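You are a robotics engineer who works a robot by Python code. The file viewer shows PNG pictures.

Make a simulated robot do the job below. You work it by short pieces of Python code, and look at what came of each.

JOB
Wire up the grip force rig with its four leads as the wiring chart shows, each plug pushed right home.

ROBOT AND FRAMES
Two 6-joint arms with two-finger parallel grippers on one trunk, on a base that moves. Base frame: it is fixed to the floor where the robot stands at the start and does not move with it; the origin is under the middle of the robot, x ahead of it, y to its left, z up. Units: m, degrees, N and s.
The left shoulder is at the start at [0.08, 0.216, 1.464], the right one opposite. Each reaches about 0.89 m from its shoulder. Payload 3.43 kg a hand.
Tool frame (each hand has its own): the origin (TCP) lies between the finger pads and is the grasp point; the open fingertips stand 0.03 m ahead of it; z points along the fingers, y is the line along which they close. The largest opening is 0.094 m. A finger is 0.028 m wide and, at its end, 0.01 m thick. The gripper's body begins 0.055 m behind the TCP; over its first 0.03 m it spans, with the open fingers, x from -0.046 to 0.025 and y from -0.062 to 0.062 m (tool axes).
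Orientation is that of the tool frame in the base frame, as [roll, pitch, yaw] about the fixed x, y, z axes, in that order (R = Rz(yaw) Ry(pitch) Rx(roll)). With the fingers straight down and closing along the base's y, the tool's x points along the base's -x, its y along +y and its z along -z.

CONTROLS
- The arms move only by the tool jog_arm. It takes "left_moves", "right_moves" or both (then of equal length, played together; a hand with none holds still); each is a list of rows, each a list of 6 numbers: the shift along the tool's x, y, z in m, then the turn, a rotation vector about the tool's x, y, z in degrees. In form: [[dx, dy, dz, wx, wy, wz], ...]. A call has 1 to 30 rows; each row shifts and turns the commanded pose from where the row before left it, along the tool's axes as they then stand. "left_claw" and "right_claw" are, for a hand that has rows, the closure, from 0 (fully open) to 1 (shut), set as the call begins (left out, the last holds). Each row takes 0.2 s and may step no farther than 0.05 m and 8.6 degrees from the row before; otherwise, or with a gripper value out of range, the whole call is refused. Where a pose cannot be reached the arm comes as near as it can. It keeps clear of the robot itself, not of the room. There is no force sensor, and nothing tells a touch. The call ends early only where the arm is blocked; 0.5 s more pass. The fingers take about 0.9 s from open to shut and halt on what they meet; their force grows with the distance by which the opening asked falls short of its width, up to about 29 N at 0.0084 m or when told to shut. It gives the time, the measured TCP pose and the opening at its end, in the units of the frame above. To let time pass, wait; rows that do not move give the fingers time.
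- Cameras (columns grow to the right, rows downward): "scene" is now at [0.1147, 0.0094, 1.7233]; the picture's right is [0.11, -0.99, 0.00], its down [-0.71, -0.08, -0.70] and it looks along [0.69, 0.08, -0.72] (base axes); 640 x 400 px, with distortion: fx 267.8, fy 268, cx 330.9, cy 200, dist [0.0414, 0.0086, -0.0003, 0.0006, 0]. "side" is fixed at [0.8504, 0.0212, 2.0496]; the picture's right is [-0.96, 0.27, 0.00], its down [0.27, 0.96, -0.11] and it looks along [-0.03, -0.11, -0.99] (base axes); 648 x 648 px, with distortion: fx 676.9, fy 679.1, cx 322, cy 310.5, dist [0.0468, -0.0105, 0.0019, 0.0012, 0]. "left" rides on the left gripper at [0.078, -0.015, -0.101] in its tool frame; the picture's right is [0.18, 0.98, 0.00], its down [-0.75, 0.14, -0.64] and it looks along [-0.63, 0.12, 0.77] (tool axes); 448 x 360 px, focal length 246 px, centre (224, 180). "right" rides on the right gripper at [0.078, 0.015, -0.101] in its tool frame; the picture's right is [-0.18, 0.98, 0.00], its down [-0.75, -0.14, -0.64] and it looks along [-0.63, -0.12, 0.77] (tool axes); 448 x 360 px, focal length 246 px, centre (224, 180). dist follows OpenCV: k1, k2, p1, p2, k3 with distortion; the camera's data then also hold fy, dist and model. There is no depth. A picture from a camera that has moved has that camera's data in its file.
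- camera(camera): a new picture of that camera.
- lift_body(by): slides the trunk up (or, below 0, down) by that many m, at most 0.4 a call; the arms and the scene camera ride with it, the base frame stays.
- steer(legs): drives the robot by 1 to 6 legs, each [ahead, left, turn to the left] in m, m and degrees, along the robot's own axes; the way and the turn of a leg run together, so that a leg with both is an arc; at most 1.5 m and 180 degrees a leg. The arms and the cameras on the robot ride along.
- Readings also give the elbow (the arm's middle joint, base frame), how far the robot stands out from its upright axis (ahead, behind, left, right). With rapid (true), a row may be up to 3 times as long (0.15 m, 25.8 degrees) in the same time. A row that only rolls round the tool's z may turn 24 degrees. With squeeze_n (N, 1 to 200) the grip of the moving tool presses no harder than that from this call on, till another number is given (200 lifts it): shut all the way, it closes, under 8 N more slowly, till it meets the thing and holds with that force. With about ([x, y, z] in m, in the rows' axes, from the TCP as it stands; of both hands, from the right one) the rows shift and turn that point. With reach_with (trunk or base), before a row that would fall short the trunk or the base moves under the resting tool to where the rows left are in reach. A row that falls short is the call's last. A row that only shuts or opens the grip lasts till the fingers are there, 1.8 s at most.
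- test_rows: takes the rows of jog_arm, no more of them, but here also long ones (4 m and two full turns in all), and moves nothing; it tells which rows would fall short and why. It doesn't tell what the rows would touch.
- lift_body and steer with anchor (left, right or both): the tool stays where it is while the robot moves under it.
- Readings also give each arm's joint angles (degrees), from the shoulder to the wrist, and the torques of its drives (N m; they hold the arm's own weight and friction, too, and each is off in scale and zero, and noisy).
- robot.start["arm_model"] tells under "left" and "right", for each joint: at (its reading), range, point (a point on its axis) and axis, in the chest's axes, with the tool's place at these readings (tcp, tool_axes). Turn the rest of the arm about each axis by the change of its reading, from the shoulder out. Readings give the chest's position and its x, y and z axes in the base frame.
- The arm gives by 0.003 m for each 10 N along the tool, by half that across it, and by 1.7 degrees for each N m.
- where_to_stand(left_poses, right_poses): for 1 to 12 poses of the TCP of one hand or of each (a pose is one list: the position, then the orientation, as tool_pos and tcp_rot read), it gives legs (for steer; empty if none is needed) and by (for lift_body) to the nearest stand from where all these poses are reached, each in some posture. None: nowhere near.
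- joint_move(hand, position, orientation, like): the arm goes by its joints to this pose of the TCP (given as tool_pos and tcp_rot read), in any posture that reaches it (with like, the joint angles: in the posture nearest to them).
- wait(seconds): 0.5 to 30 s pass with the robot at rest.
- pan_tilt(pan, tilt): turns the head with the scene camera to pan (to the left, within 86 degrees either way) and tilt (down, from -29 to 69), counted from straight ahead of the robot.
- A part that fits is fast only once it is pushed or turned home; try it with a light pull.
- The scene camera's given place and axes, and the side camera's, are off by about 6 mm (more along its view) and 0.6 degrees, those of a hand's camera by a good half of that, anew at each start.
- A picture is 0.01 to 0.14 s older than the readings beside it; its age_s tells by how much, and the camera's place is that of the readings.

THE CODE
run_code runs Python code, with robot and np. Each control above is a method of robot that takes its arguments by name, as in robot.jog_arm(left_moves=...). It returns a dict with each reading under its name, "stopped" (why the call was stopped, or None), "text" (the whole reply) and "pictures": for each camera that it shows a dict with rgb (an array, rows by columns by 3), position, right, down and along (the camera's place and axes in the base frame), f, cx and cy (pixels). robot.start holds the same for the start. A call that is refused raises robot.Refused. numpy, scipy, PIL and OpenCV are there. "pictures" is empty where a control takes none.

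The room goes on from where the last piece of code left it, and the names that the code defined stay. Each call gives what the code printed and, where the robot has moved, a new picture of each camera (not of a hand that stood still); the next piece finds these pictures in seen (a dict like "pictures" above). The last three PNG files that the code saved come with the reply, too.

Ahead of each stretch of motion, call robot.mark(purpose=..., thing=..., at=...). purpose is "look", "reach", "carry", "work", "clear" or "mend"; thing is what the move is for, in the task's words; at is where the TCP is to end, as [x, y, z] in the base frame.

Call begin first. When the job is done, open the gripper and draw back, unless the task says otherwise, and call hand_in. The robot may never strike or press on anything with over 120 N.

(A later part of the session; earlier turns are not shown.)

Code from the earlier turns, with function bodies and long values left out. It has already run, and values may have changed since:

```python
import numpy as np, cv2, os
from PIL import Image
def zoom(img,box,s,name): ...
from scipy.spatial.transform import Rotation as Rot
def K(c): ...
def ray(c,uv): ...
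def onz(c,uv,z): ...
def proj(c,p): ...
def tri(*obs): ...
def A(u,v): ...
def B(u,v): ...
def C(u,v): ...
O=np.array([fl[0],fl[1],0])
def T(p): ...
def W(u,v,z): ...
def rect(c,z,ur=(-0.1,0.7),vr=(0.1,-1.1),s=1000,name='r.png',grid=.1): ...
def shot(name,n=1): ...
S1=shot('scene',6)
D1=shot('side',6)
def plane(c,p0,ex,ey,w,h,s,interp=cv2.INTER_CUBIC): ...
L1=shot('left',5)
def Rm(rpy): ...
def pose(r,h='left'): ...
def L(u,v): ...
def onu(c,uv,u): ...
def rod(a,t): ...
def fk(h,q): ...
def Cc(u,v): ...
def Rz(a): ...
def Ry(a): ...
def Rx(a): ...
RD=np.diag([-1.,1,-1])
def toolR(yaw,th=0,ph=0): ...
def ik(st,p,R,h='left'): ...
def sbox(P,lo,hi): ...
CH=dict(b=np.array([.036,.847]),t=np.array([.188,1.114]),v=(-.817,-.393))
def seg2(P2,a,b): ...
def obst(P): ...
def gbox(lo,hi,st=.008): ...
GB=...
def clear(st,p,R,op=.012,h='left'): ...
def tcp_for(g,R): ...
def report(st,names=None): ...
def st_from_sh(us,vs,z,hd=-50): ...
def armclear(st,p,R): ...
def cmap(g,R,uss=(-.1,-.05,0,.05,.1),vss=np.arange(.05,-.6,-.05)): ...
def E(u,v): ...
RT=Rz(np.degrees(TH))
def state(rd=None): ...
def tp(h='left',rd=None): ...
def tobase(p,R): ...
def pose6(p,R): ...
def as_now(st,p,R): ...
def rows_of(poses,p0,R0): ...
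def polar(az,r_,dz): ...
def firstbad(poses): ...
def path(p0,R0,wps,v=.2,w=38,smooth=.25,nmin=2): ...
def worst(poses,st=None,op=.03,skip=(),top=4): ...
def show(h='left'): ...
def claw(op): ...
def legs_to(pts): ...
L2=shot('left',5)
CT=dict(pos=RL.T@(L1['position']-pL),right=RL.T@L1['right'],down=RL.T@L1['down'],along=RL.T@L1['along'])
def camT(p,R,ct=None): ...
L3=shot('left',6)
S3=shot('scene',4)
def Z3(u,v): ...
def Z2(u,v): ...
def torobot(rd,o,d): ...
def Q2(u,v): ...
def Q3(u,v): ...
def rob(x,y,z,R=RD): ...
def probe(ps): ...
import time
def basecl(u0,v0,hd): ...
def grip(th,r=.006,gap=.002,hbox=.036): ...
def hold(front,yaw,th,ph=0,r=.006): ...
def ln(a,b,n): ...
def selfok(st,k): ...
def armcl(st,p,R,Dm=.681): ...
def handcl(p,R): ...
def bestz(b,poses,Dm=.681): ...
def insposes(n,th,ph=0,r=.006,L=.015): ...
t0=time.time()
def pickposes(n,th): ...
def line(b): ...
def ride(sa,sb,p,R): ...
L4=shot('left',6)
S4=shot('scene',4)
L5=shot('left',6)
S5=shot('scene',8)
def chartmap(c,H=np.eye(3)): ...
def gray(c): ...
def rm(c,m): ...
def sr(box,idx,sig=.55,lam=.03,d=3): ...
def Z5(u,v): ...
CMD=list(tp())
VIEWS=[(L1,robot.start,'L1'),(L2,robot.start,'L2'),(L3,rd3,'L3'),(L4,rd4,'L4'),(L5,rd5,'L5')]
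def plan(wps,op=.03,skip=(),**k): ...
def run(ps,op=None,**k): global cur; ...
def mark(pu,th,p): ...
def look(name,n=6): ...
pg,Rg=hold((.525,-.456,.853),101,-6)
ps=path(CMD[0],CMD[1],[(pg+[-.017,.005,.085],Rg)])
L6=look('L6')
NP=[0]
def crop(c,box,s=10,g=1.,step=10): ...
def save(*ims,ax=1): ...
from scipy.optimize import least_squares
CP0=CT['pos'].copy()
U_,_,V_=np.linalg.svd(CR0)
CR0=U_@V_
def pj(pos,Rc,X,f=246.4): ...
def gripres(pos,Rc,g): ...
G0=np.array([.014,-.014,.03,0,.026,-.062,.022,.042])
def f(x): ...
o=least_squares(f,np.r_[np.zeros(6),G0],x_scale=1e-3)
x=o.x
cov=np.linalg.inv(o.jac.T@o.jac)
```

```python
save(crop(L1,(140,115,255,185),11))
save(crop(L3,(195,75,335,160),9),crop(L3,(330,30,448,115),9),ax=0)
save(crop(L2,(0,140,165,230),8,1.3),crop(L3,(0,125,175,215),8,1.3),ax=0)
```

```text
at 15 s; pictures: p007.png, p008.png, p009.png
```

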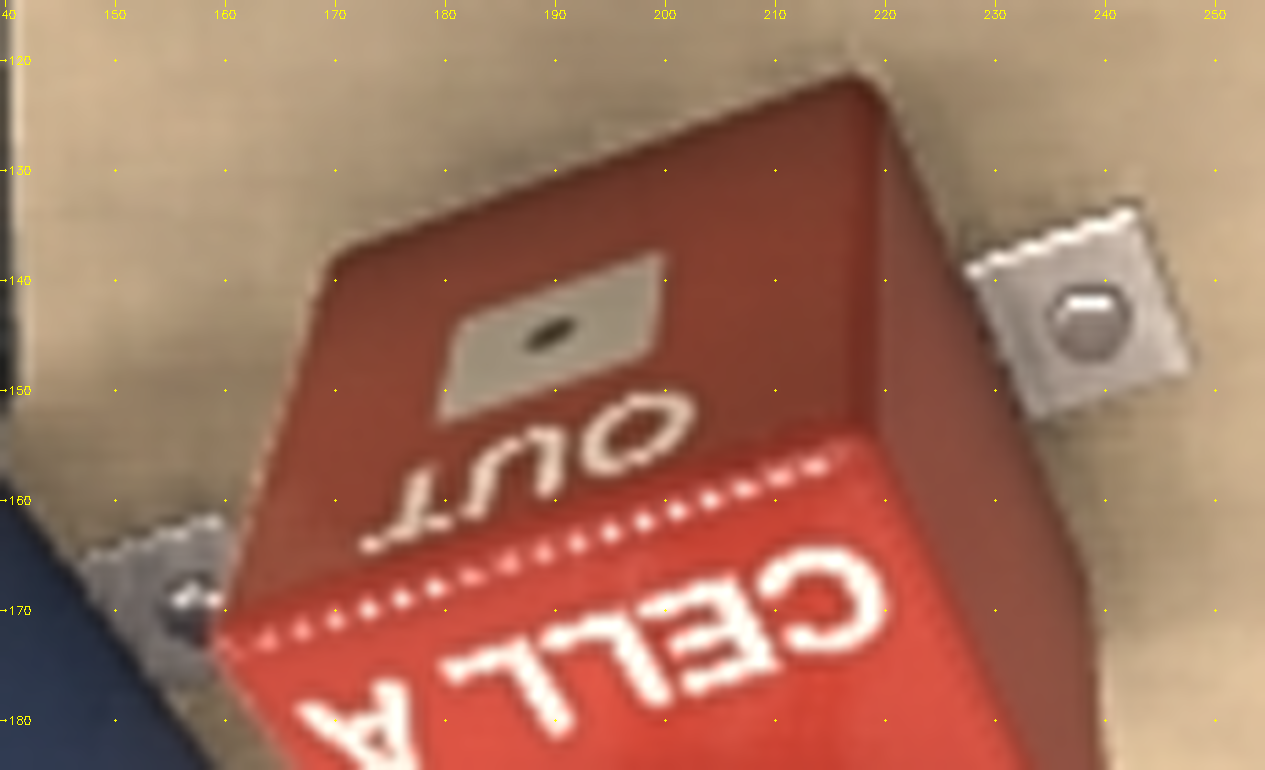

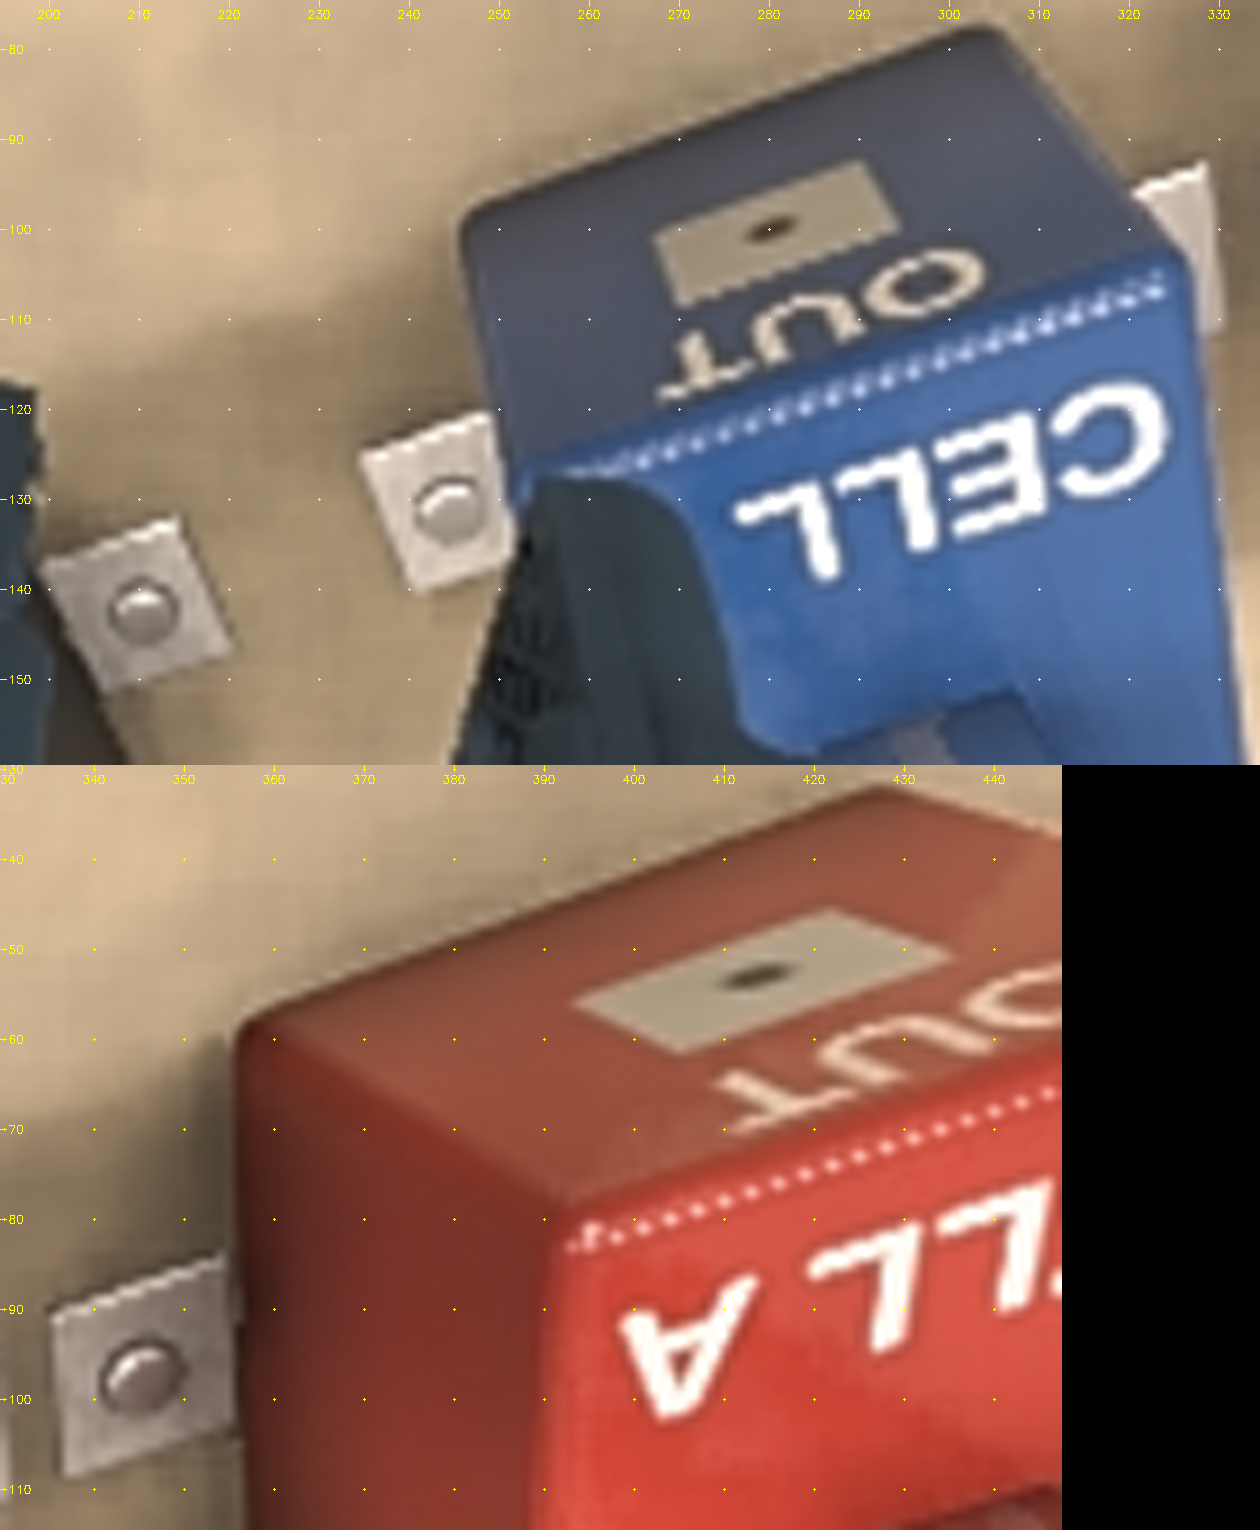

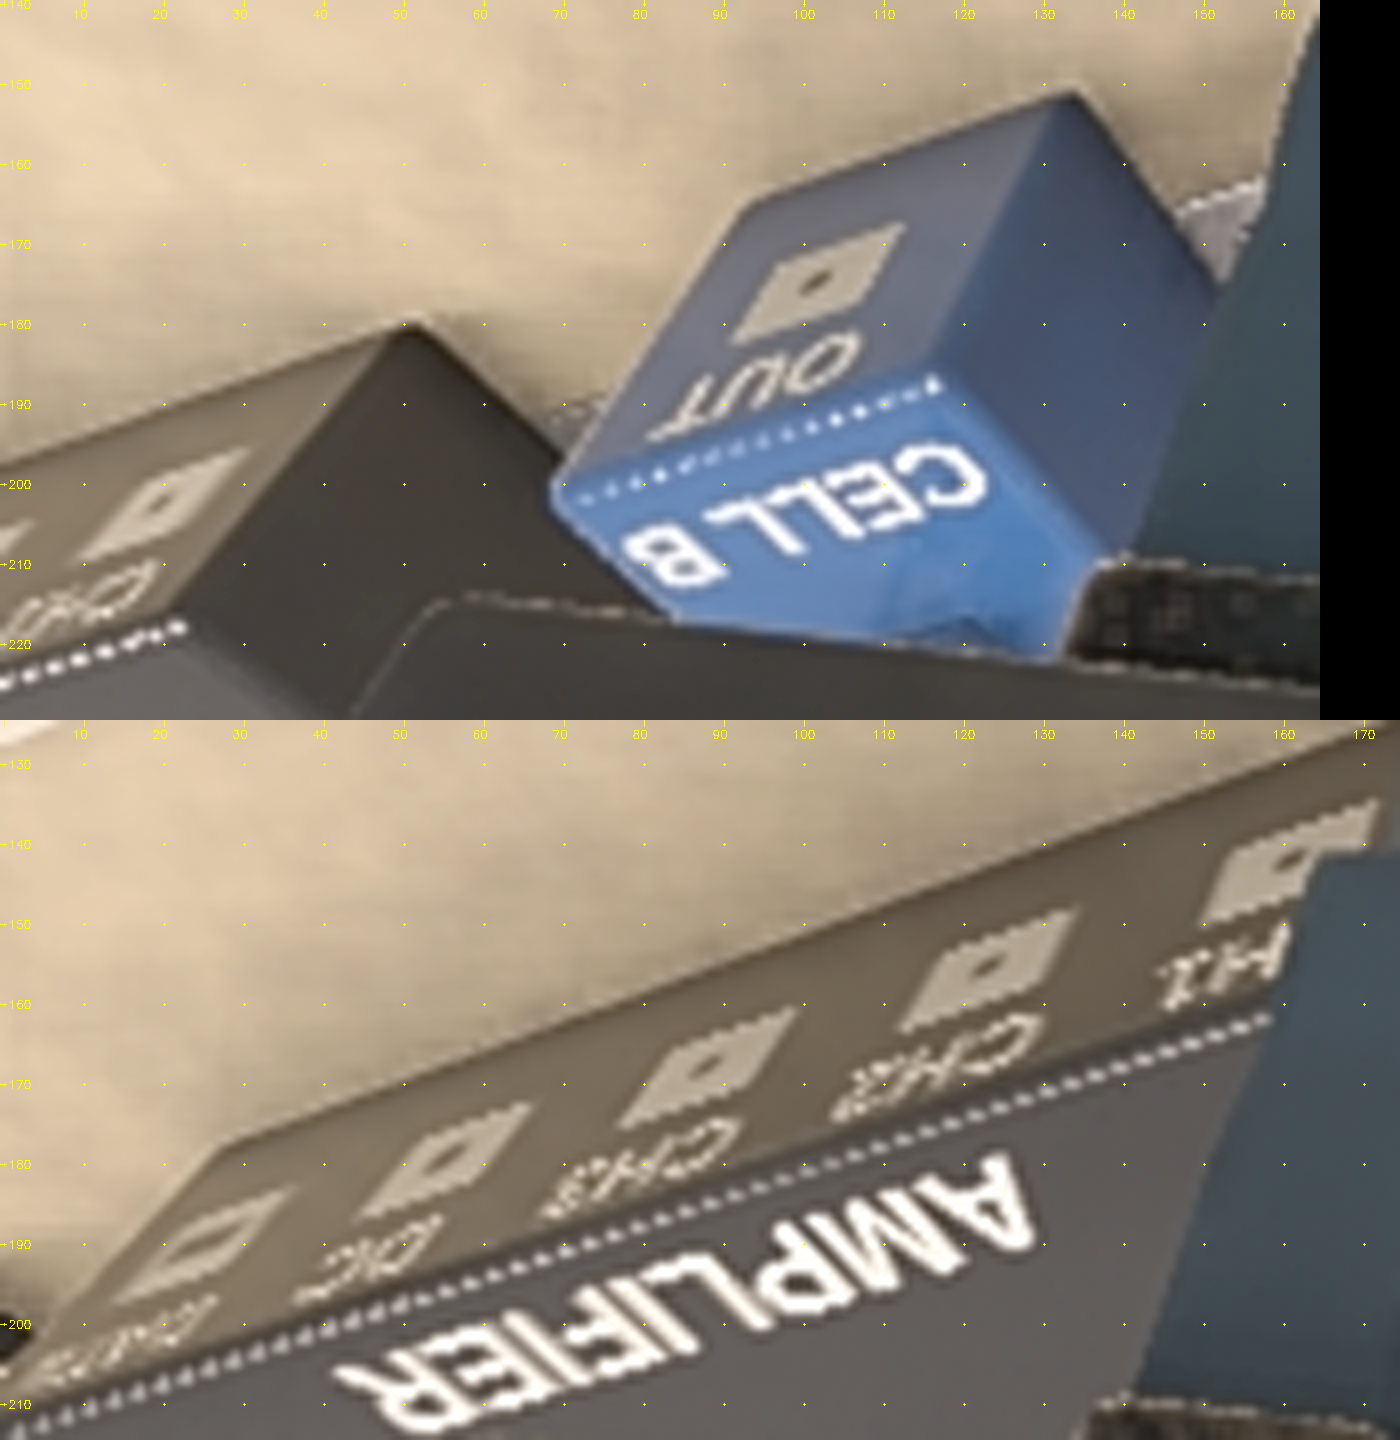

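```python
def around(c,X,h=12,s=10,g=1.):
    uv=proj(c,W(*X));x,y=np.round(uv).astype(int);H_,W_=c['rgb'].shape[:2];x=np.clip(x,h,W_-h);y=np.clip(y,h,H_-h)
    return crop(c,(x-h,y-h,x+h,y+h),s,g,step=5)
FE=[(.186,-.394,1.113),(.186,-.816,1.113),(.036,-.814,.85),(0,-.993,.847),(.595,-.993,.847),(.495,-.855,.853)]
rowsI=[np.hstack([around(c,X) for X in FE]) for c in(S1,S3,S4,S5,D1)]
save(*rowsI,ax=0)
FE=[(.337,-.155,.85),(.337,-.275,.85),(.337,-.321,.85),(.337,-.651,.85),(.337,-.831,.85),(.227,-.395,.849)]
save(np.hstack([around(D1,X) for X in FE]),np.hstack([around(L3,(.227,-.395,.849)),around(L3,(.217,-.478,.849)),around(L5,(.337,-.651,.85)),around(L5,(.514,-.857,.853),12),around(L5,(.476,-.85,.853),12),around(L4,(.476,-.85,.853),12)]),ax=0)
```

```text
at 15 s; pictures: p010.png, p011.png
```

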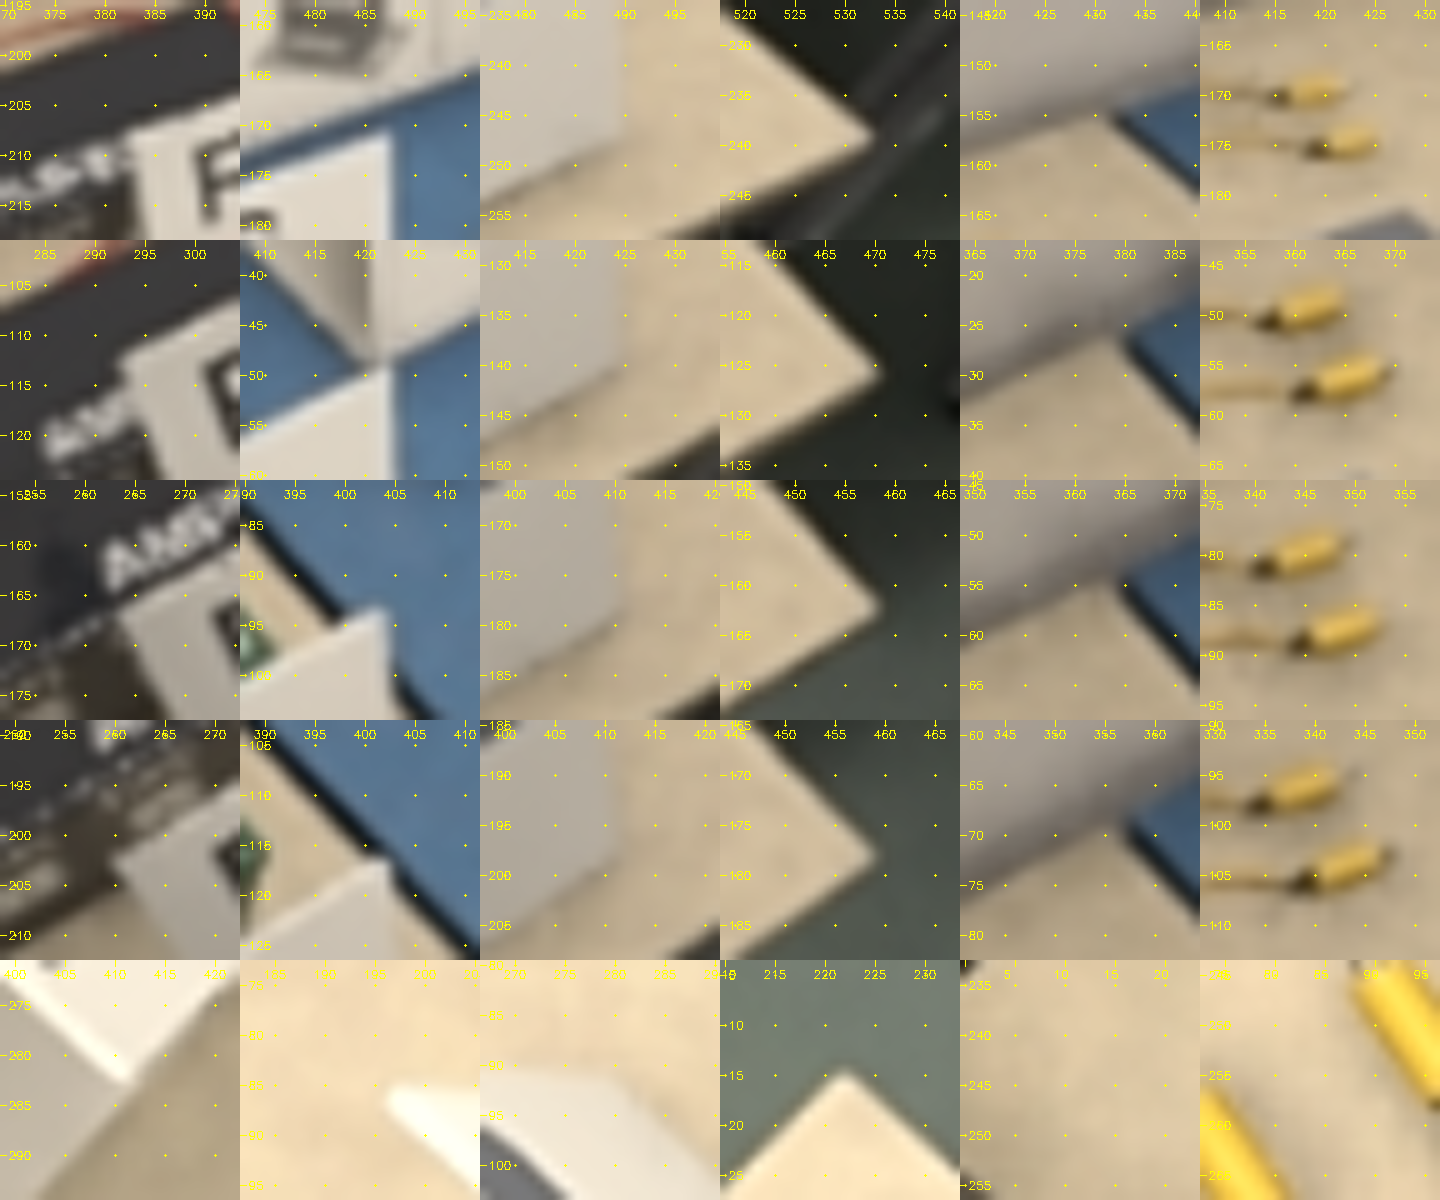

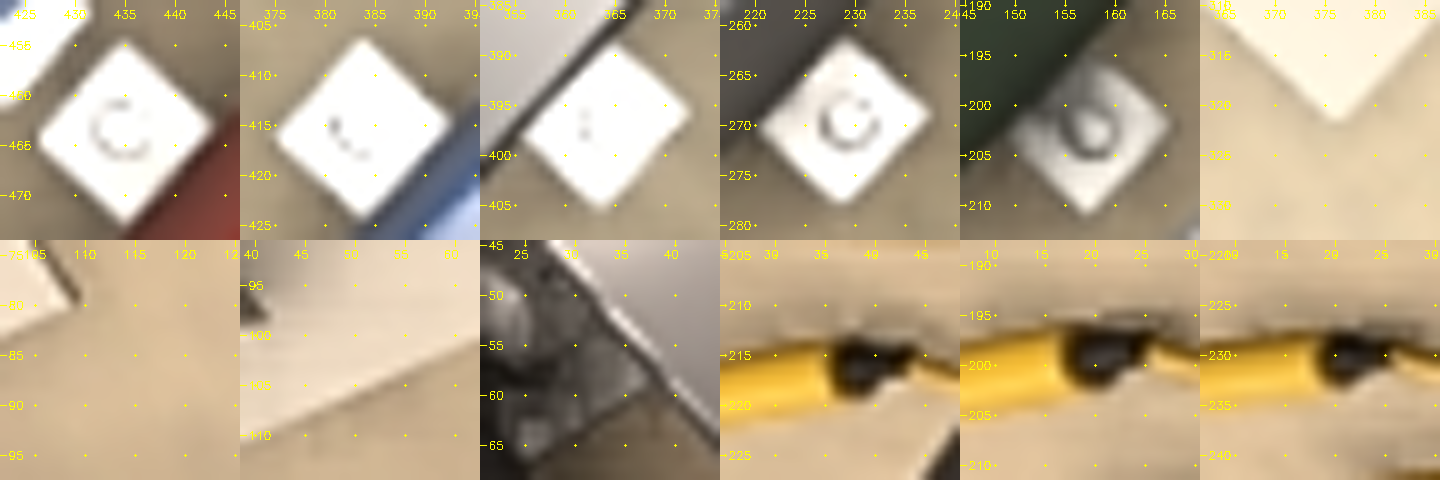

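```python
def dpx(u,v,z=.852): return tuple(proj(D1,W(u,v,z)))
OBS=[]  # (view, point, uv, sigma)
def add(v,d,s=.35):
    for n,uv in d.items(): OBS.append((v,n,np.array(uv,float),s))
add('L6',dict(b1tip=(203.8,110.6),b1tail=(210.8,52.3),b2tip=(246.7,117.3),b2tail=(262.0,61.4)),.5)
add('L5',dict(b2tip=(259.2,103.2),b2tail=(224.2,127.0),b1tip=(275.1,128.4),b1tail=(242.0,147.9),r2tip=(71.8,120.6),r2tail=(105.5,105.6),r1tip=(94.7,146.4),r1tail=(126.3,133.6),y1tail=(44,215.5),y2tail=(25.3,198.6)),.5)
add('L4',dict(b2tip=(231.0,168.6),b2tail=(202.2,182.9),b1tip=(245.2,185.6),b1tail=(217.4,198.8),r2tip=(72.2,174.3),r2tail=(102.3,164.9),r1tip=(91.2,193.1),r1tail=(119.2,185.1),y2tail=(26,229.5)),.5)
add('L1',{'A':(189.6,144.9),'A.BL':(200.2,137.2),'A.BR':(181.6,143.3),'A.TR':(179.3,153.3),'A.TL':(198.6,146.8),'tAl':(238.5,143.9)})
add('L2',{'tAl':(238.5,143.9),'B':(101.6,174.6),'B.BL':(112.8,167.4),'B.BR':(97,172.6),'B.TR':(90.8,182.5),'B.TL':(107.3,176.9),'CH1':(20,202.4)})
add('L3',{'B':(280.2,100.1),'B.BL':(290.5,92.3),'B.BR':(267,100.6),'B.TR':(270,108.6),'B.TL':(294.8,99.7),'A':(413.6,53),'A.BL':(421.8,45.5),'A.BR':(392.5,55.8),'A.TR':(405,61.8),'A.TL':(435.8,50.8),'tMl':(210.5,142.5),'tBr':(244.4,131.2),'tAr':(345.4,97.8),'CH1':(160.7,142),'CH2':(123.1,155.1),'CH3':(88,167.8),'DC':(55.3,178.9),'DATA':(25.3,189.7),'cb':(109.3,80),'gus':(41.5,98.3)})
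add('D',dict(tAr=(434.8,463.6),tBr=(383.7,415.5),tMl=(364,397.2),tLl=(229.2,269.6),tSl=(157.5,202.4),cb=(376,322)),.3)
add('D',dict(CTL=(411.8,283),CTR=(196,85.3),CBR=(281.5,91.5),TFR=(221.7,14.3),TFL=C(992,458),y1=B(196,530),y2=B(246,497),b1tip=dpx(.527,-.4435),b1tail=dpx(.536,-.491),b2tip=dpx(.488,-.4515),b2tail=dpx(.4975,-.4995),r1tip=dpx(.4547,-.663),r1tail=dpx(.456,-.6135),r2tip=dpx(.4155,-.6615),r2tail=dpx(.4167,-.6125),y1tail=dpx(.5205,-.8345),y2tail=dpx(.4815,-.827)),.6)
add('S1',dict(CTL=(382.3,207.4),CTR=(487.5,170.4),CBR=(489.6,247.6),TFR=(533.2,239),TBR=(431.2,155.1),y1=(419.3,169.5),y2=(422.4,174.9)),.4)
add('S3',dict(CTL=(292,112.2),CTR=(422.5,48.6),CBR=(425.3,140.2),TFR=(471,126.2),TBR=(378.5,26.3),y1=(361.5,49.2),y2=(365.4,56.3)),.4)
add('S4',dict(CTL=(263,166.2),CTR=(404.2,92.6),CBR=(411,179.5),TFR=(458.8,162.3),TBR=(363.2,54.8),y1=(345.2,79.8),y2=(348.9,87.3)),.4)
add('S5',dict(CTL=(259.6,202.3),CTR=(402.4,115.7),CBR=(412,199.8),TFR=(459.2,178.2),TBR=(355.8,69.4),y1=(338.8,96.2),y2=(343.6,104.1)),.4)
FIX=dict(D=D1,S1=S1,S3=S3,S4=S4,S5=S5)
PAR=dict(UF=.295,yaw=0,ZS=.885,ZT=.85,vA=-.108,vB=-.226,vM=-.463,pitch=.052,pw=.026,ph=.022,ut=.336,cu=.186,cz=1.113,rj=.006)
SG=dict(ZT=1,rj=.0003)
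FREE={}
for n,x in dict(tAl=-.06,tAr=-.155,tBr=-.275,tMl=-.321,tLl=-.651,tSl=-.831,CTL=-.394,CTR=-.816,TFR=-.993,TFL=0).items(): FREE[n]=[x]
for n,x in dict(cb=(.227,-.395),gus=(.217,-.478),CBR=(.036,-.814),TBR=(.595,-.993),y1=(.515,-.858),y2=(.477,-.85),y1tail=(.52,-.834),y2tail=(.48,-.827),b1tip=(.527,-.443),b1tail=(.536,-.49),b2tip=(.488,-.45),b2tail=(.497,-.5),r1tip=(.455,-.663),r1tail=(.456,-.613),r2tip=(.415,-.66),r2tail=(.417,-.612)).items(): FREE[n]=list(x)
PAR['u0']=0.
def sockv(P_,n):
    if n in('A','B'): return P_['v'+n]
    if n in('CH1','CH2','CH3','DC','DATA'): return P_['vM']+(2-('CH1','CH2','CH3','DC','DATA').index(n))*P_['pitch']
    return P_['v'+n]
def rigpt(P_,u,v,z): return np.array([u-np.sin(P_['yaw'])*(v+.4),v+np.sin(P_['yaw'])*(u-.3),z])
def point(n,P_,F_):
    if n in F_:
        x=F_[n]
        if n[0]=='t': return rigpt(P_,P_['ut'],x[0],P_['ZT']+.003)
        if n in('CTL','CTR'): return rigpt(P_,P_['cu'],x[0],P_['cz'])
        if n in('TFL','TFR'): return rigpt(P_,P_['u0'],x[0],P_['ZT'])
        if len(x)==3: return np.array(x)
        return np.array([x[0],x[1],P_['ZT']+(0 if n=='TBR' else .002 if n in('cb','gus','CBR') else P_['rj']+(.0005 if n[0]=='y' else 0))])
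    a,*b=n.split('.');v=sockv(P_,a);z=P_['ZS']
    if b: v+=P_['pw']/2*(1 if b[0][1]=='L' else -1);z+=P_['ph']/2*(1 if b[0][0]=='T' else -1)
    return rigpt(P_,P_['UF'],v,z)
def viewpose(name):
    for c,rd,n in VIEWS:
        if n==name:
            p,R=tp('left',rd)
            if 'cmd' in c: return p,R,c['cmd']
            return p,R,None
def rv(x): return Rot.from_rotvec(x).as_matrix()
def BA(verbose=True):
    global PAR,FREE,CAL,VP,GG
    hv=sorted({o[0] for o in OBS if o[0] not in FIX});fv=[v for v in FIX]
    pk=list(PAR);fk_=list(FREE)
    x0=np.r_[CAL,GG,[PAR[k] for k in pk],np.concatenate([FREE[k] for k in fk_]),np.zeros(6),np.zeros(6*(len(hv)+len(fv)))]
    base={v:viewpose(v) for v in hv};byv={v:[o for o in OBS if o[0]==v] for v in hv+fv}
    def un(x):
        i=14;P_=dict(zip(pk,x[i:i+len(pk)]));i+=len(pk);F_={}
        for k in fk_: F_[k]=list(x[i:i+len(FREE[k])]);i+=len(FREE[k])
        return x[:6],x[6:14],P_,F_,x[i:i+6],dict(zip(hv+fv,x[i+6:].reshape(-1,6)))
    def res(x,out=None):
        cal,g,P_,F_,hm,dv=un(x);cp,cR=CP0+cal[:3],rv(cal[3:])@CR0
        r=[gripres(cp,cR,g),cal[:3]/.003,cal[3:]/np.radians(.35),hm[:3]/.006,hm[3:]/np.radians(.6),[(P_['rj']-.006)/.0002]]
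        for v in hv+fv:
            X=np.array([point(o[1],P_,F_) for o in byv[v]]);uv=np.array([o[2] for o in byv[v]]);s_=np.array([o[3] for o in byv[v]])[:,None];d=dv[v]
            if v in hv:
                p,R,cm=base[v];p=p+d[:3];R=rv(d[3:])@R;e=pj(p+R@cp,R@cR,X)-uv
                r+=[d[:3]/.0014,d[3:]/np.radians(.15)]
                if cm is not None: r+=[(p-cm[0])/.0014,Rot.from_matrix(R@cm[1].T).as_rotvec()/np.radians(.25)]
                if out is not None: VP[v]=(p,R)
            else:
                c=dict(FIX[v]);Rc=np.stack([c['right'],c['down'],c['along']],1);pos=np.array(c['position'])
                if v!='D': pos=pos+Rc@hm[:3];Rc=Rc@rv(hm[3:]);r+=[d[:3]/.0014,d[3:]/np.radians(.15)]
                else: r+=[d[:3]/.008,d[3:]/np.radians(.6)]
                Rc=rv(d[3:])@Rc;c.update(position=pos+d[:3],right=Rc[:,0],down=Rc[:,1],along=Rc[:,2])
                e=proj(c,O+X@RT.T).reshape(-1,2)-uv
                if out is not None: VP[v]=c
            r.append((e/s_).ravel())
            if out is not None: out+=[(round(float(np.hypot(*a)),2),v,o[1]) for a,o in zip(e,byv[v])]
        return np.concatenate(r)
    o=least_squares(res,x0,x_scale=1e-3,loss='soft_l1',f_scale=2,max_nfev=15);out=[];res(o.x,out)
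    CAL,GG,PAR,FREE,hm,dv=un(o.x);sd=np.sqrt(np.diag(np.linalg.pinv(o.jac.T@o.jac)))
    if verbose:
        print('cost',o.cost,'cal mm',CAL[:3]*1000,'deg',np.degrees(CAL[3:]),'sd',sd[:3]*1000,np.degrees(sd[3:6]),'ztip',GG[2])
        print({k:(round(float(PAR[k]),4),round(float(sd[14+i]*1000),1)) for i,k in enumerate(pk)})
        print({k:np.round(v,4).tolist() for k,v in FREE.items()});print(sorted(out)[::-1][:8])
        for v in hv[-8:]+['D']: print(v,(dv[v][:3]*1000).round(1),np.degrees(dv[v][3:]).round(2))
CAL=x[:6].copy();GG=x[6:].copy() if len(x)==14 else G0.copy();VP={}
CAL=np.array([-.0009,.0011,.0033,0,0,0]);GG=G0.copy()
t0=time.time();BA();print(time.time()-t0)
```

```text
Traceback (most recent call last):
  File "code41", line 85, in <module>
    CAL=x[:6].copy();GG=x[6:].copy() if len(x)==14 else G0.copy();VP={}
        ^^^^^^^^^^
AttributeError: 'tuple' object has no attribute 'copy'
at 15 s; pictures: none, as the robot has not moved
```

```python
CAL=np.array([-.0009,.0011,.0033,0,0,0]);GG=G0.copy();VP={}
t0=time.time();BA();print(time.time()-t0)
```

```text
cost 159.4471360251634 cal mm [-1.3838  0.8733  4.7126] deg [-0.1643 -0.0906  0.0026] sd [0.6078 0.3733 0.8445] [0.1228 0.205  0.1036] ztip 0.029824209799134378
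{'UF': (0.2964, 1.5), 'yaw': (-0.0006, 2.2), 'ZS': (0.8864, 2.1), 'ZT': (0.8492, 1.8), 'vA': (-0.1065, 1.0), 'vB': (-0.2268, 1.2), 'vM': (-0.4644, 2.9), 'pitch': (0.0506, 0.5), 'pw': (0.0243, 0.3), 'ph': (0.02, 0.4), 'ut': (0.3359, 1.2), 'cu': (0.1854, 1.6), 'cz': (1.1136, 2.4), 'rj': (0.0062, 0.2), 'u0': (-0.0027, 1.7)}
{'tAl': [-0.0583], 'tAr': [-0.1544], 'tBr': [-0.2743], 'tMl': [-0.3204], 'tLl': [-0.6504], 'tSl': [-0.8304], 'CTL': [-0.391], 'CTR': [-0.8153], 'TFR': [-0.9944], 'TFL': [-0.0002], 'cb': [0.2246, -0.3937], 'gus': [0.2138, -0.478], 'CBR': [0.0326, -0.8128], 'TBR': [0.595, -0.995], 'y1': [0.5164, -0.8575], 'y2': [0.4773, -0.8495], 'y1tail': [0.5201, -0.8337], 'y2tail': [0.4802, -0.8268], 'b1tip': [0.5244, -0.4409], 'b1tail': [0.5344, -0.4886], 'b2tip': [0.4863, -0.4489], 'b2tail': [0.4963, -0.497], 'r1tip': [0.453, -0.6627], 'r1tail': [0.4547, -0.613], 'r2tip': [0.4131, -0.6613], 'r2tail': [0.4153, -0.6116]}
[(3.39, 'L6', 'b1tail'), (3.16, 'L6', 'b2tail'), (2.46, 'L6', 'b2tip'), (2.33, 'L6', 'b1tip'), (1.96, 'S5', 'CBR'), (1.85, 'D', 'CTL'), (1.55, 'D', 'CBR'), (1.35, 'D', 'CTR')]
L1 [ 1.3 -1.2  1.4] [-0.02 -0.02 -0.  ]
L2 [ 2.  -0.5 -0.3] [ 0.02 -0.02  0.01]
L3 [ 2.3 -2.5  0.8] [-0.01 -0.03 -0.02]
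L4 [ 2.6 -1.1  0.8] [-0.02 -0.04  0.03]
L5 [ 3.1 -1.3  0.3] [-0.01 -0.03  0.02]
L6 [ 5.  -4.6 -2.1] [-0.04 -0.04 -0.01]
D [-0.5  0.1  1.4] [-0.02  0.04  0.06]
4.409202575683594
at 15 s; pictures: none, as the robot has not moved
```

```python
_ls=least_squares
class Ob: pass
def least_squares(f,x0,x_scale=None,loss=None,f_scale=2,max_nfev=8):
    x=np.array(x0,float)
    for it in range(8):
        r=f(x);J=np.stack([(f(x+1e-6*e)-r)/1e-6 for e in np.eye(len(x))],1)
        w=np.ones(len(r)) if(loss is None or it<1) else (1+(r/f_scale)**2)**-.25
        d=np.linalg.lstsq(J*w[:,None],-r*w,rcond=None)[0];x=x+d
        if np.abs(d).max()<2e-5: break
    o=Ob();o.x=x;o.jac=J*w[:,None];o.cost=.5*(f(x)**2).sum();return o
BA()
```

```text
cost 34.28975565455514 cal mm [-0.8959  1.1152  3.2089] deg [-0.1192  0.1263  0.1243] sd [0.5548 0.2972 0.7309] [0.0802 0.1917 0.0904] ztip 0.029877951732950193
{'UF': (0.2911, 1.2), 'yaw': (-0.0023, 1.9), 'ZS': (0.8898, 1.8), 'ZT': (0.851, 1.4), 'vA': (-0.1035, 0.8), 'vB': (-0.2232, 0.9), 'vM': (-0.4591, 2.3), 'pitch': (0.0502, 0.5), 'pw': (0.0241, 0.2), 'ph': (0.0198, 0.3), 'ut': (0.3309, 0.8), 'cu': (0.1799, 1.3), 'cz': (1.1152, 2.1), 'rj': (0.006, 0.2), 'u0': (-0.0079, 1.4)}
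{'tAl': [-0.0567], 'tAr': [-0.1504], 'tBr': [-0.2704], 'tMl': [-0.3164], 'tLl': [-0.6464], 'tSl': [-0.8265], 'CTL': [-0.3886], 'CTR': [-0.8107], 'TFR': [-0.9922], 'TFL': [0.0046], 'cb': [0.2197, -0.3896], 'gus': [0.209, -0.4742], 'CBR': [0.0246, -0.8079], 'TBR': [0.5865, -0.9912], 'y1': [0.5098, -0.8529], 'y2': [0.4701, -0.8448], 'y1tail': [0.514, -0.829], 'y2tail': [0.4744, -0.822], 'b1tip': [0.5196, -0.4388], 'b1tail': [0.5295, -0.4867], 'b2tip': [0.4814, -0.4466], 'b2tail': [0.4914, -0.495], 'r1tip': [0.4473, -0.6588], 'r1tail': [0.4493, -0.6095], 'r2tip': [0.408, -0.6578], 'r2tail': [0.4101, -0.608]}
[(0.94, 'S3', 'CBR'), (0.89, 'S5', 'CBR'), (0.76, 'S3', 'TFR'), (0.67, 'D', 'r2tip'), (0.55, 'S1', 'CBR'), (0.54, 'D', 'CBR'), (0.51, 'D', 'b1tip'), (0.45, 'L3', 'A')]
L1 [-0.3 -0.1  0.4] [-0.02 -0.02 -0.  ]
L2 [ 0.3 -0.  -0.5] [ 0.03 -0.01 -0.03]
L3 [-0.7  0.6  1.7] [0.03 0.05 0.02]
L4 [ 0.6 -0.3 -0.4] [ 0.   -0.06  0.01]
L5 [ 0.3  0.  -0.4] [ 0.02 -0.   -0.02]
L6 [-0.7  0.2  0.2] [-0.03 -0.02 -0.05]
D [-1.   4.2  3.6] [-0.19  0.32 -0.06]
at 15 s; pictures: none, as the robot has not moved
```

```python
def hcam(p,R):
    cp,cR=CP0+CAL[:3],rv(CAL[3:])@CR0;Rc=R@cR
    return dict(position=p+R@cp,right=Rc[:,0],down=Rc[:,1],along=Rc[:,2],f=246.4,cx=223.5,cy=179.5)
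c6=hcam(*VP['L6']);zp=PAR['ZT']+.006
a=[onz(c6,uv,zp) for uv in[(203.8,110.6),(205.3,96.3),(209.3,65.5),(210.8,52.3)]];print(a,np.linalg.norm(np.diff(a,axis=0),axis=1))
ct=hcam(np.zeros(3),np.eye(3))
for uv in[(53,214.5),(395,252)]:
    o,d=ray(ct,uv);print(o+d*(.025-o[0])/d[0])
UF=.2911;ZS=.8898;ZT=.851
CH.update(b=np.array([.026,.853]),t=np.array([.180,1.115]),v=(-.811,-.388))
SK=dict(A=-.1035,B=-.2232,CH1=-.3587,CH2=-.4089,CH3=-.4591,DC=-.5093,DATA=-.5595,l1=-.695,l2=-.745,sup=-.879)
def obst(P):
    o={};P2=P[:,[0,2]]
    dv=np.maximum(np.maximum(CH['v'][0]-P[:,1],P[:,1]-CH['v'][1]),0)
    o['chart']=np.hypot(seg2(P2,CH['b'],CH['t']),dv)-.002
    a,b=np.array([.211,.853]),np.array([.154,1.07]);n=np.array([.22,.057]);n=n/np.linalg.norm(n)
    g=np.where(((P2-a)@n<0)&(P2[:,1]<1.07)&(P2[:,0]>.03),0,seg2(P2,a,b))
    o['gusset']=np.minimum(*[np.hypot(g,P[:,1]-v) for v in(-.474,-.725)])-.002
    o['box']=np.min([sbox(P,(UF,a,.8),(UF+.08,b,.928)) for a,b in((-.140,-.068),(-.260,-.187),(-.59,-.328),(-.78,-.658),(-.92,-.838))],0)
    o['bar']=np.min([sbox(P,(.321,v-.02,.9),(.353,v+.012,1.005)) for v in(-.1035,-.2232)],0)
    o['wall']=.592-P[:,0]
    o['table']=sbox(P,(-.008,-1.,.8),(.6,1.,ZT))
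    return o
GB['body']=gbox((-.025,-.055,-.11),(.025,.055,-.055))
tip,fr_,re_,tail=a;yaw=np.degrees(np.arctan2(*(tip-tail)[[1,0]]));print(yaw)
off=CMD[0]-VP['L6'][0];print('cmd-true',off)
pg,Rg=hold(fr_,yaw,-6);pg=pg+off;print(pg)
ps=plan([(pg+[0,0,.04],Rg),(pg+[0,0,.016],Rg)],v=.1)
```

```text
[array([ 0.5195, -0.4386,  0.857 ]), array([ 0.5225, -0.452 ,  0.857 ]), array([ 0.5276, -0.4772,  0.857 ]), array([ 0.5297, -0.4867,  0.857 ])] [0.0137 0.0258 0.0097]
[ 0.025  -0.0463 -0.0568]
[ 0.025   0.0461 -0.0564]
102.07868295177514
cmd-true [-0.0004  0.0004  0.0004]
[ 0.5261 -0.4702  0.8838]
n 6 Dmax 0.674 qmin [  6.  35.  32.  -5. -96. 130.] qmax [  6.  43.  57.  -5. -79. 132.]
   [('body', 'wall', 0.0045, 4), ('cam', 'wall', 0.0075, 4), ('finger', 'table', 0.0175, 5), ('wrist', 'wall', 0.0214, 4)]
every row is in reach
at 15 s; pictures: scene, side
```

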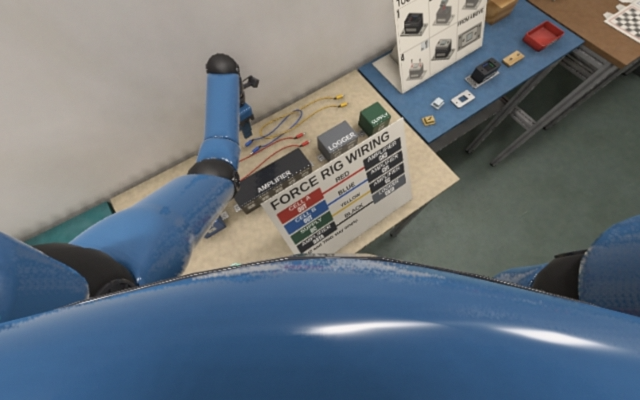

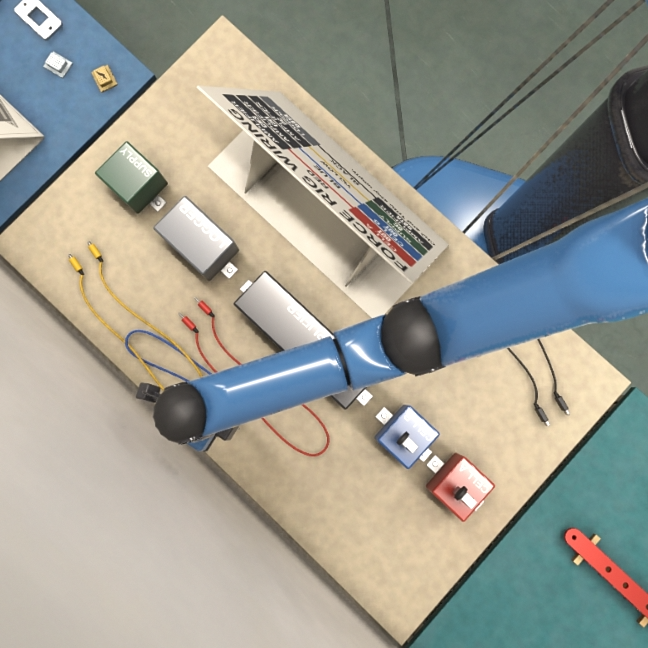

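```python
GB['body']=gbox((-.025,-.05,-.11),(.025,.05,-.055))
B0=(-.161,-.349,-35.)
def grip(th,r=.006,gap=.002,hbox=.038):
    R=Ry(th)@RD;fc=R@[-.014,0,.03];rc=R@[.014,0,.03]
    z=-(r-.001)-min(fc[2],rc[2])
    x=-gap-fc[0]-(max(0,(hbox-(z+fc[2]))*np.tan(np.radians(th))-.001) if th>0 else 0)
    return np.array([x,0,z]),R
PL=dict(r1=((.4478,-.645),-92,.006),r2=((.4086,-.644),-92,.006),b1=((.5225,-.452),102,.006),b2=((.4843,-.460),102,.006),y1=((.5075,-.866),-100,.0065),y2=((.468,-.858),-100,.0065),k1=((.145,-.06),75,.004),k2=((.107,-.048),75,.004))
def pickposes(n,th): 
    (u,v),yaw,r_=PL[n];return [hold((u,v,ZT+r_),yaw,th,0,r_)]
def insposes(n,th,ph=0,r=.006,L=.017): return [hold((UF-d,SK[n],ZS),0,th,ph,r) for d in(0,L)]
TB={'b1':pickposes('b1',-6),'B':insposes('B',-6),'B-10':insposes('B',-6,-10),'r1':pickposes('r1',-6),'A20':insposes('A',-6,20),'A25':insposes('A',-6,25),'A-25':insposes('A',-6,-25),'r2':pickposes('r2',12),'CH3':insposes('CH3',12,15),'b2':pickposes('b2',0),'CH1':insposes('CH1',0,12)}
print('     '+' '.join('%10s'%n for n in TB))
for z in np.arange(1.47,1.37,-.01):
    print('%.2f '%z+' '.join('%4.0f/%.3f'%(max(-99,1000*min(armcl((*B0,z),p,R,.683) for p,R in TB[n])),max(ik((*B0,z),p,R)['D'] for p,R in TB[n])) for n in TB))
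for n in('B','A20','A-25'): print(n,[ik((*B0,1.44),p,R)['q'].round(0) for p,R in TB[n]])
```

```text
b1          B       B-10         r1        A20        A25       A-25         r2        CH3         b2        CH1
1.47  -99/0.689  -99/0.415   96/0.420  -99/0.688  155/0.468  154/0.482  -99/0.434  -99/0.704   23/0.496   45/0.651   64/0.443
1.46  -99/0.683  -99/0.406   96/0.412   77/0.682  151/0.461  150/0.475  -99/0.425  -99/0.699   24/0.489   37/0.646   64/0.435
1.45   90/0.678  -99/0.398   97/0.404   58/0.677  148/0.453  147/0.467  -99/0.417  -99/0.693   25/0.482   30/0.640   64/0.427
1.44   73/0.673  -99/0.390   97/0.395   41/0.672  144/0.445  144/0.460  -99/0.408  -99/0.688   26/0.475   25/0.634   64/0.419
1.43   61/0.667  -99/0.382   97/0.387   25/0.667  141/0.438  -99/0.452  -99/0.400  -99/0.683   27/0.468   22/0.629   64/0.411
1.42   51/0.662  -99/0.374   97/0.379   12/0.661  -99/0.431  -99/0.445  -99/0.392   35/0.678   28/0.461   20/0.623   65/0.404
1.41   44/0.657  -99/0.366   97/0.371    1/0.657  -99/0.423  -99/0.438  -99/0.383   22/0.673   29/0.454   20/0.618   65/0.396
1.40   38/0.652  -99/0.358   97/0.363   -9/0.652  -99/0.416  -99/0.431  -99/0.375    6/0.669   31/0.448   22/0.613   65/0.389
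1.39   34/0.648  -99/0.350   97/0.356  -15/0.647  -99/0.409  -99/0.424  -99/0.367   -7/0.664   32/0.441   24/0.608   65/0.381
1.38   30/0.643  -99/0.342   97/0.348  -19/0.642  -99/0.402  -99/0.417  -99/0.359  -18/0.659  -99/0.435   26/0.603   65/0.374
B [array([ 34., -21., 123.,  -0., -96.,   1.]), array([ 34., -24., 125.,  -0., -95.,   1.])]
A20 [array([  76.,  -10.,  112.,   20., -110.,  -34.]), array([  78.,  -12.,  113.,   20., -110.,  -37.])]
A-25 [array([ 39., -21., 120., -24., -90.,  -8.]), array([ 40., -24., 121., -24., -89.,  -7.])]
at 15 s; pictures: none, as the robot has not moved
```

```python
mark('reach','blue lead, first plug',pg)
cur=robot.lift_body(by=-.025);CMD[0]=CMD[0]+[0,0,-.025];show();print(cur['trunk travel left (down, up)'])
ps=path(CMD[0],CMD[1],[(pg+[0,0,.016],Rg)],v=.08);worst(ps);run(ps)
L7=look('L7')
save(crop(L7,(160,60,300,200),8))
```

```text
t 16.4 stopped None tcp [ 0.5134 -0.4703  0.9376] tipdir [-0.1897  0.9761  0.1063] z [-0.022   0.104  -0.9943] open 0.03 q [5.8, 35.4, 0.0, 57.2, -4.6, -96.5, 129.8] st [ -0.1602  -0.3494 -34.9693   1.439 ]
[-0.77, 0.07]
n 5 Dmax 0.662 qmin [  6.  35.  41.  -5. -96. 130.] qmax [  6.  40.  57.  -5. -86. 131.]
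   [('cam', 'wall', 0.0075, 4), ('body', 'wall', 0.0094, 4), ('finger', 'table', 0.0175, 4), ('wrist', 'wall', 0.0214, 4)]
t 17.8 cmd [ 0.5261 -0.4702  0.8998] meas-cmd mm [ 0.9 -0.2  0.6] rot [0.13 0.33 0.05] open 0.03 
 q [6.5, 41.0, 0.0, 39.8, -4.6, -85.1, 131.0] tq [-0.79, 16.28, -2.38, 9.99, 0.15, -0.13, 0.07] st [ -0.1601  -0.3496 -34.9693   1.439 ]
at 18 s; pictures: scene, right, left, side, p012.png
```

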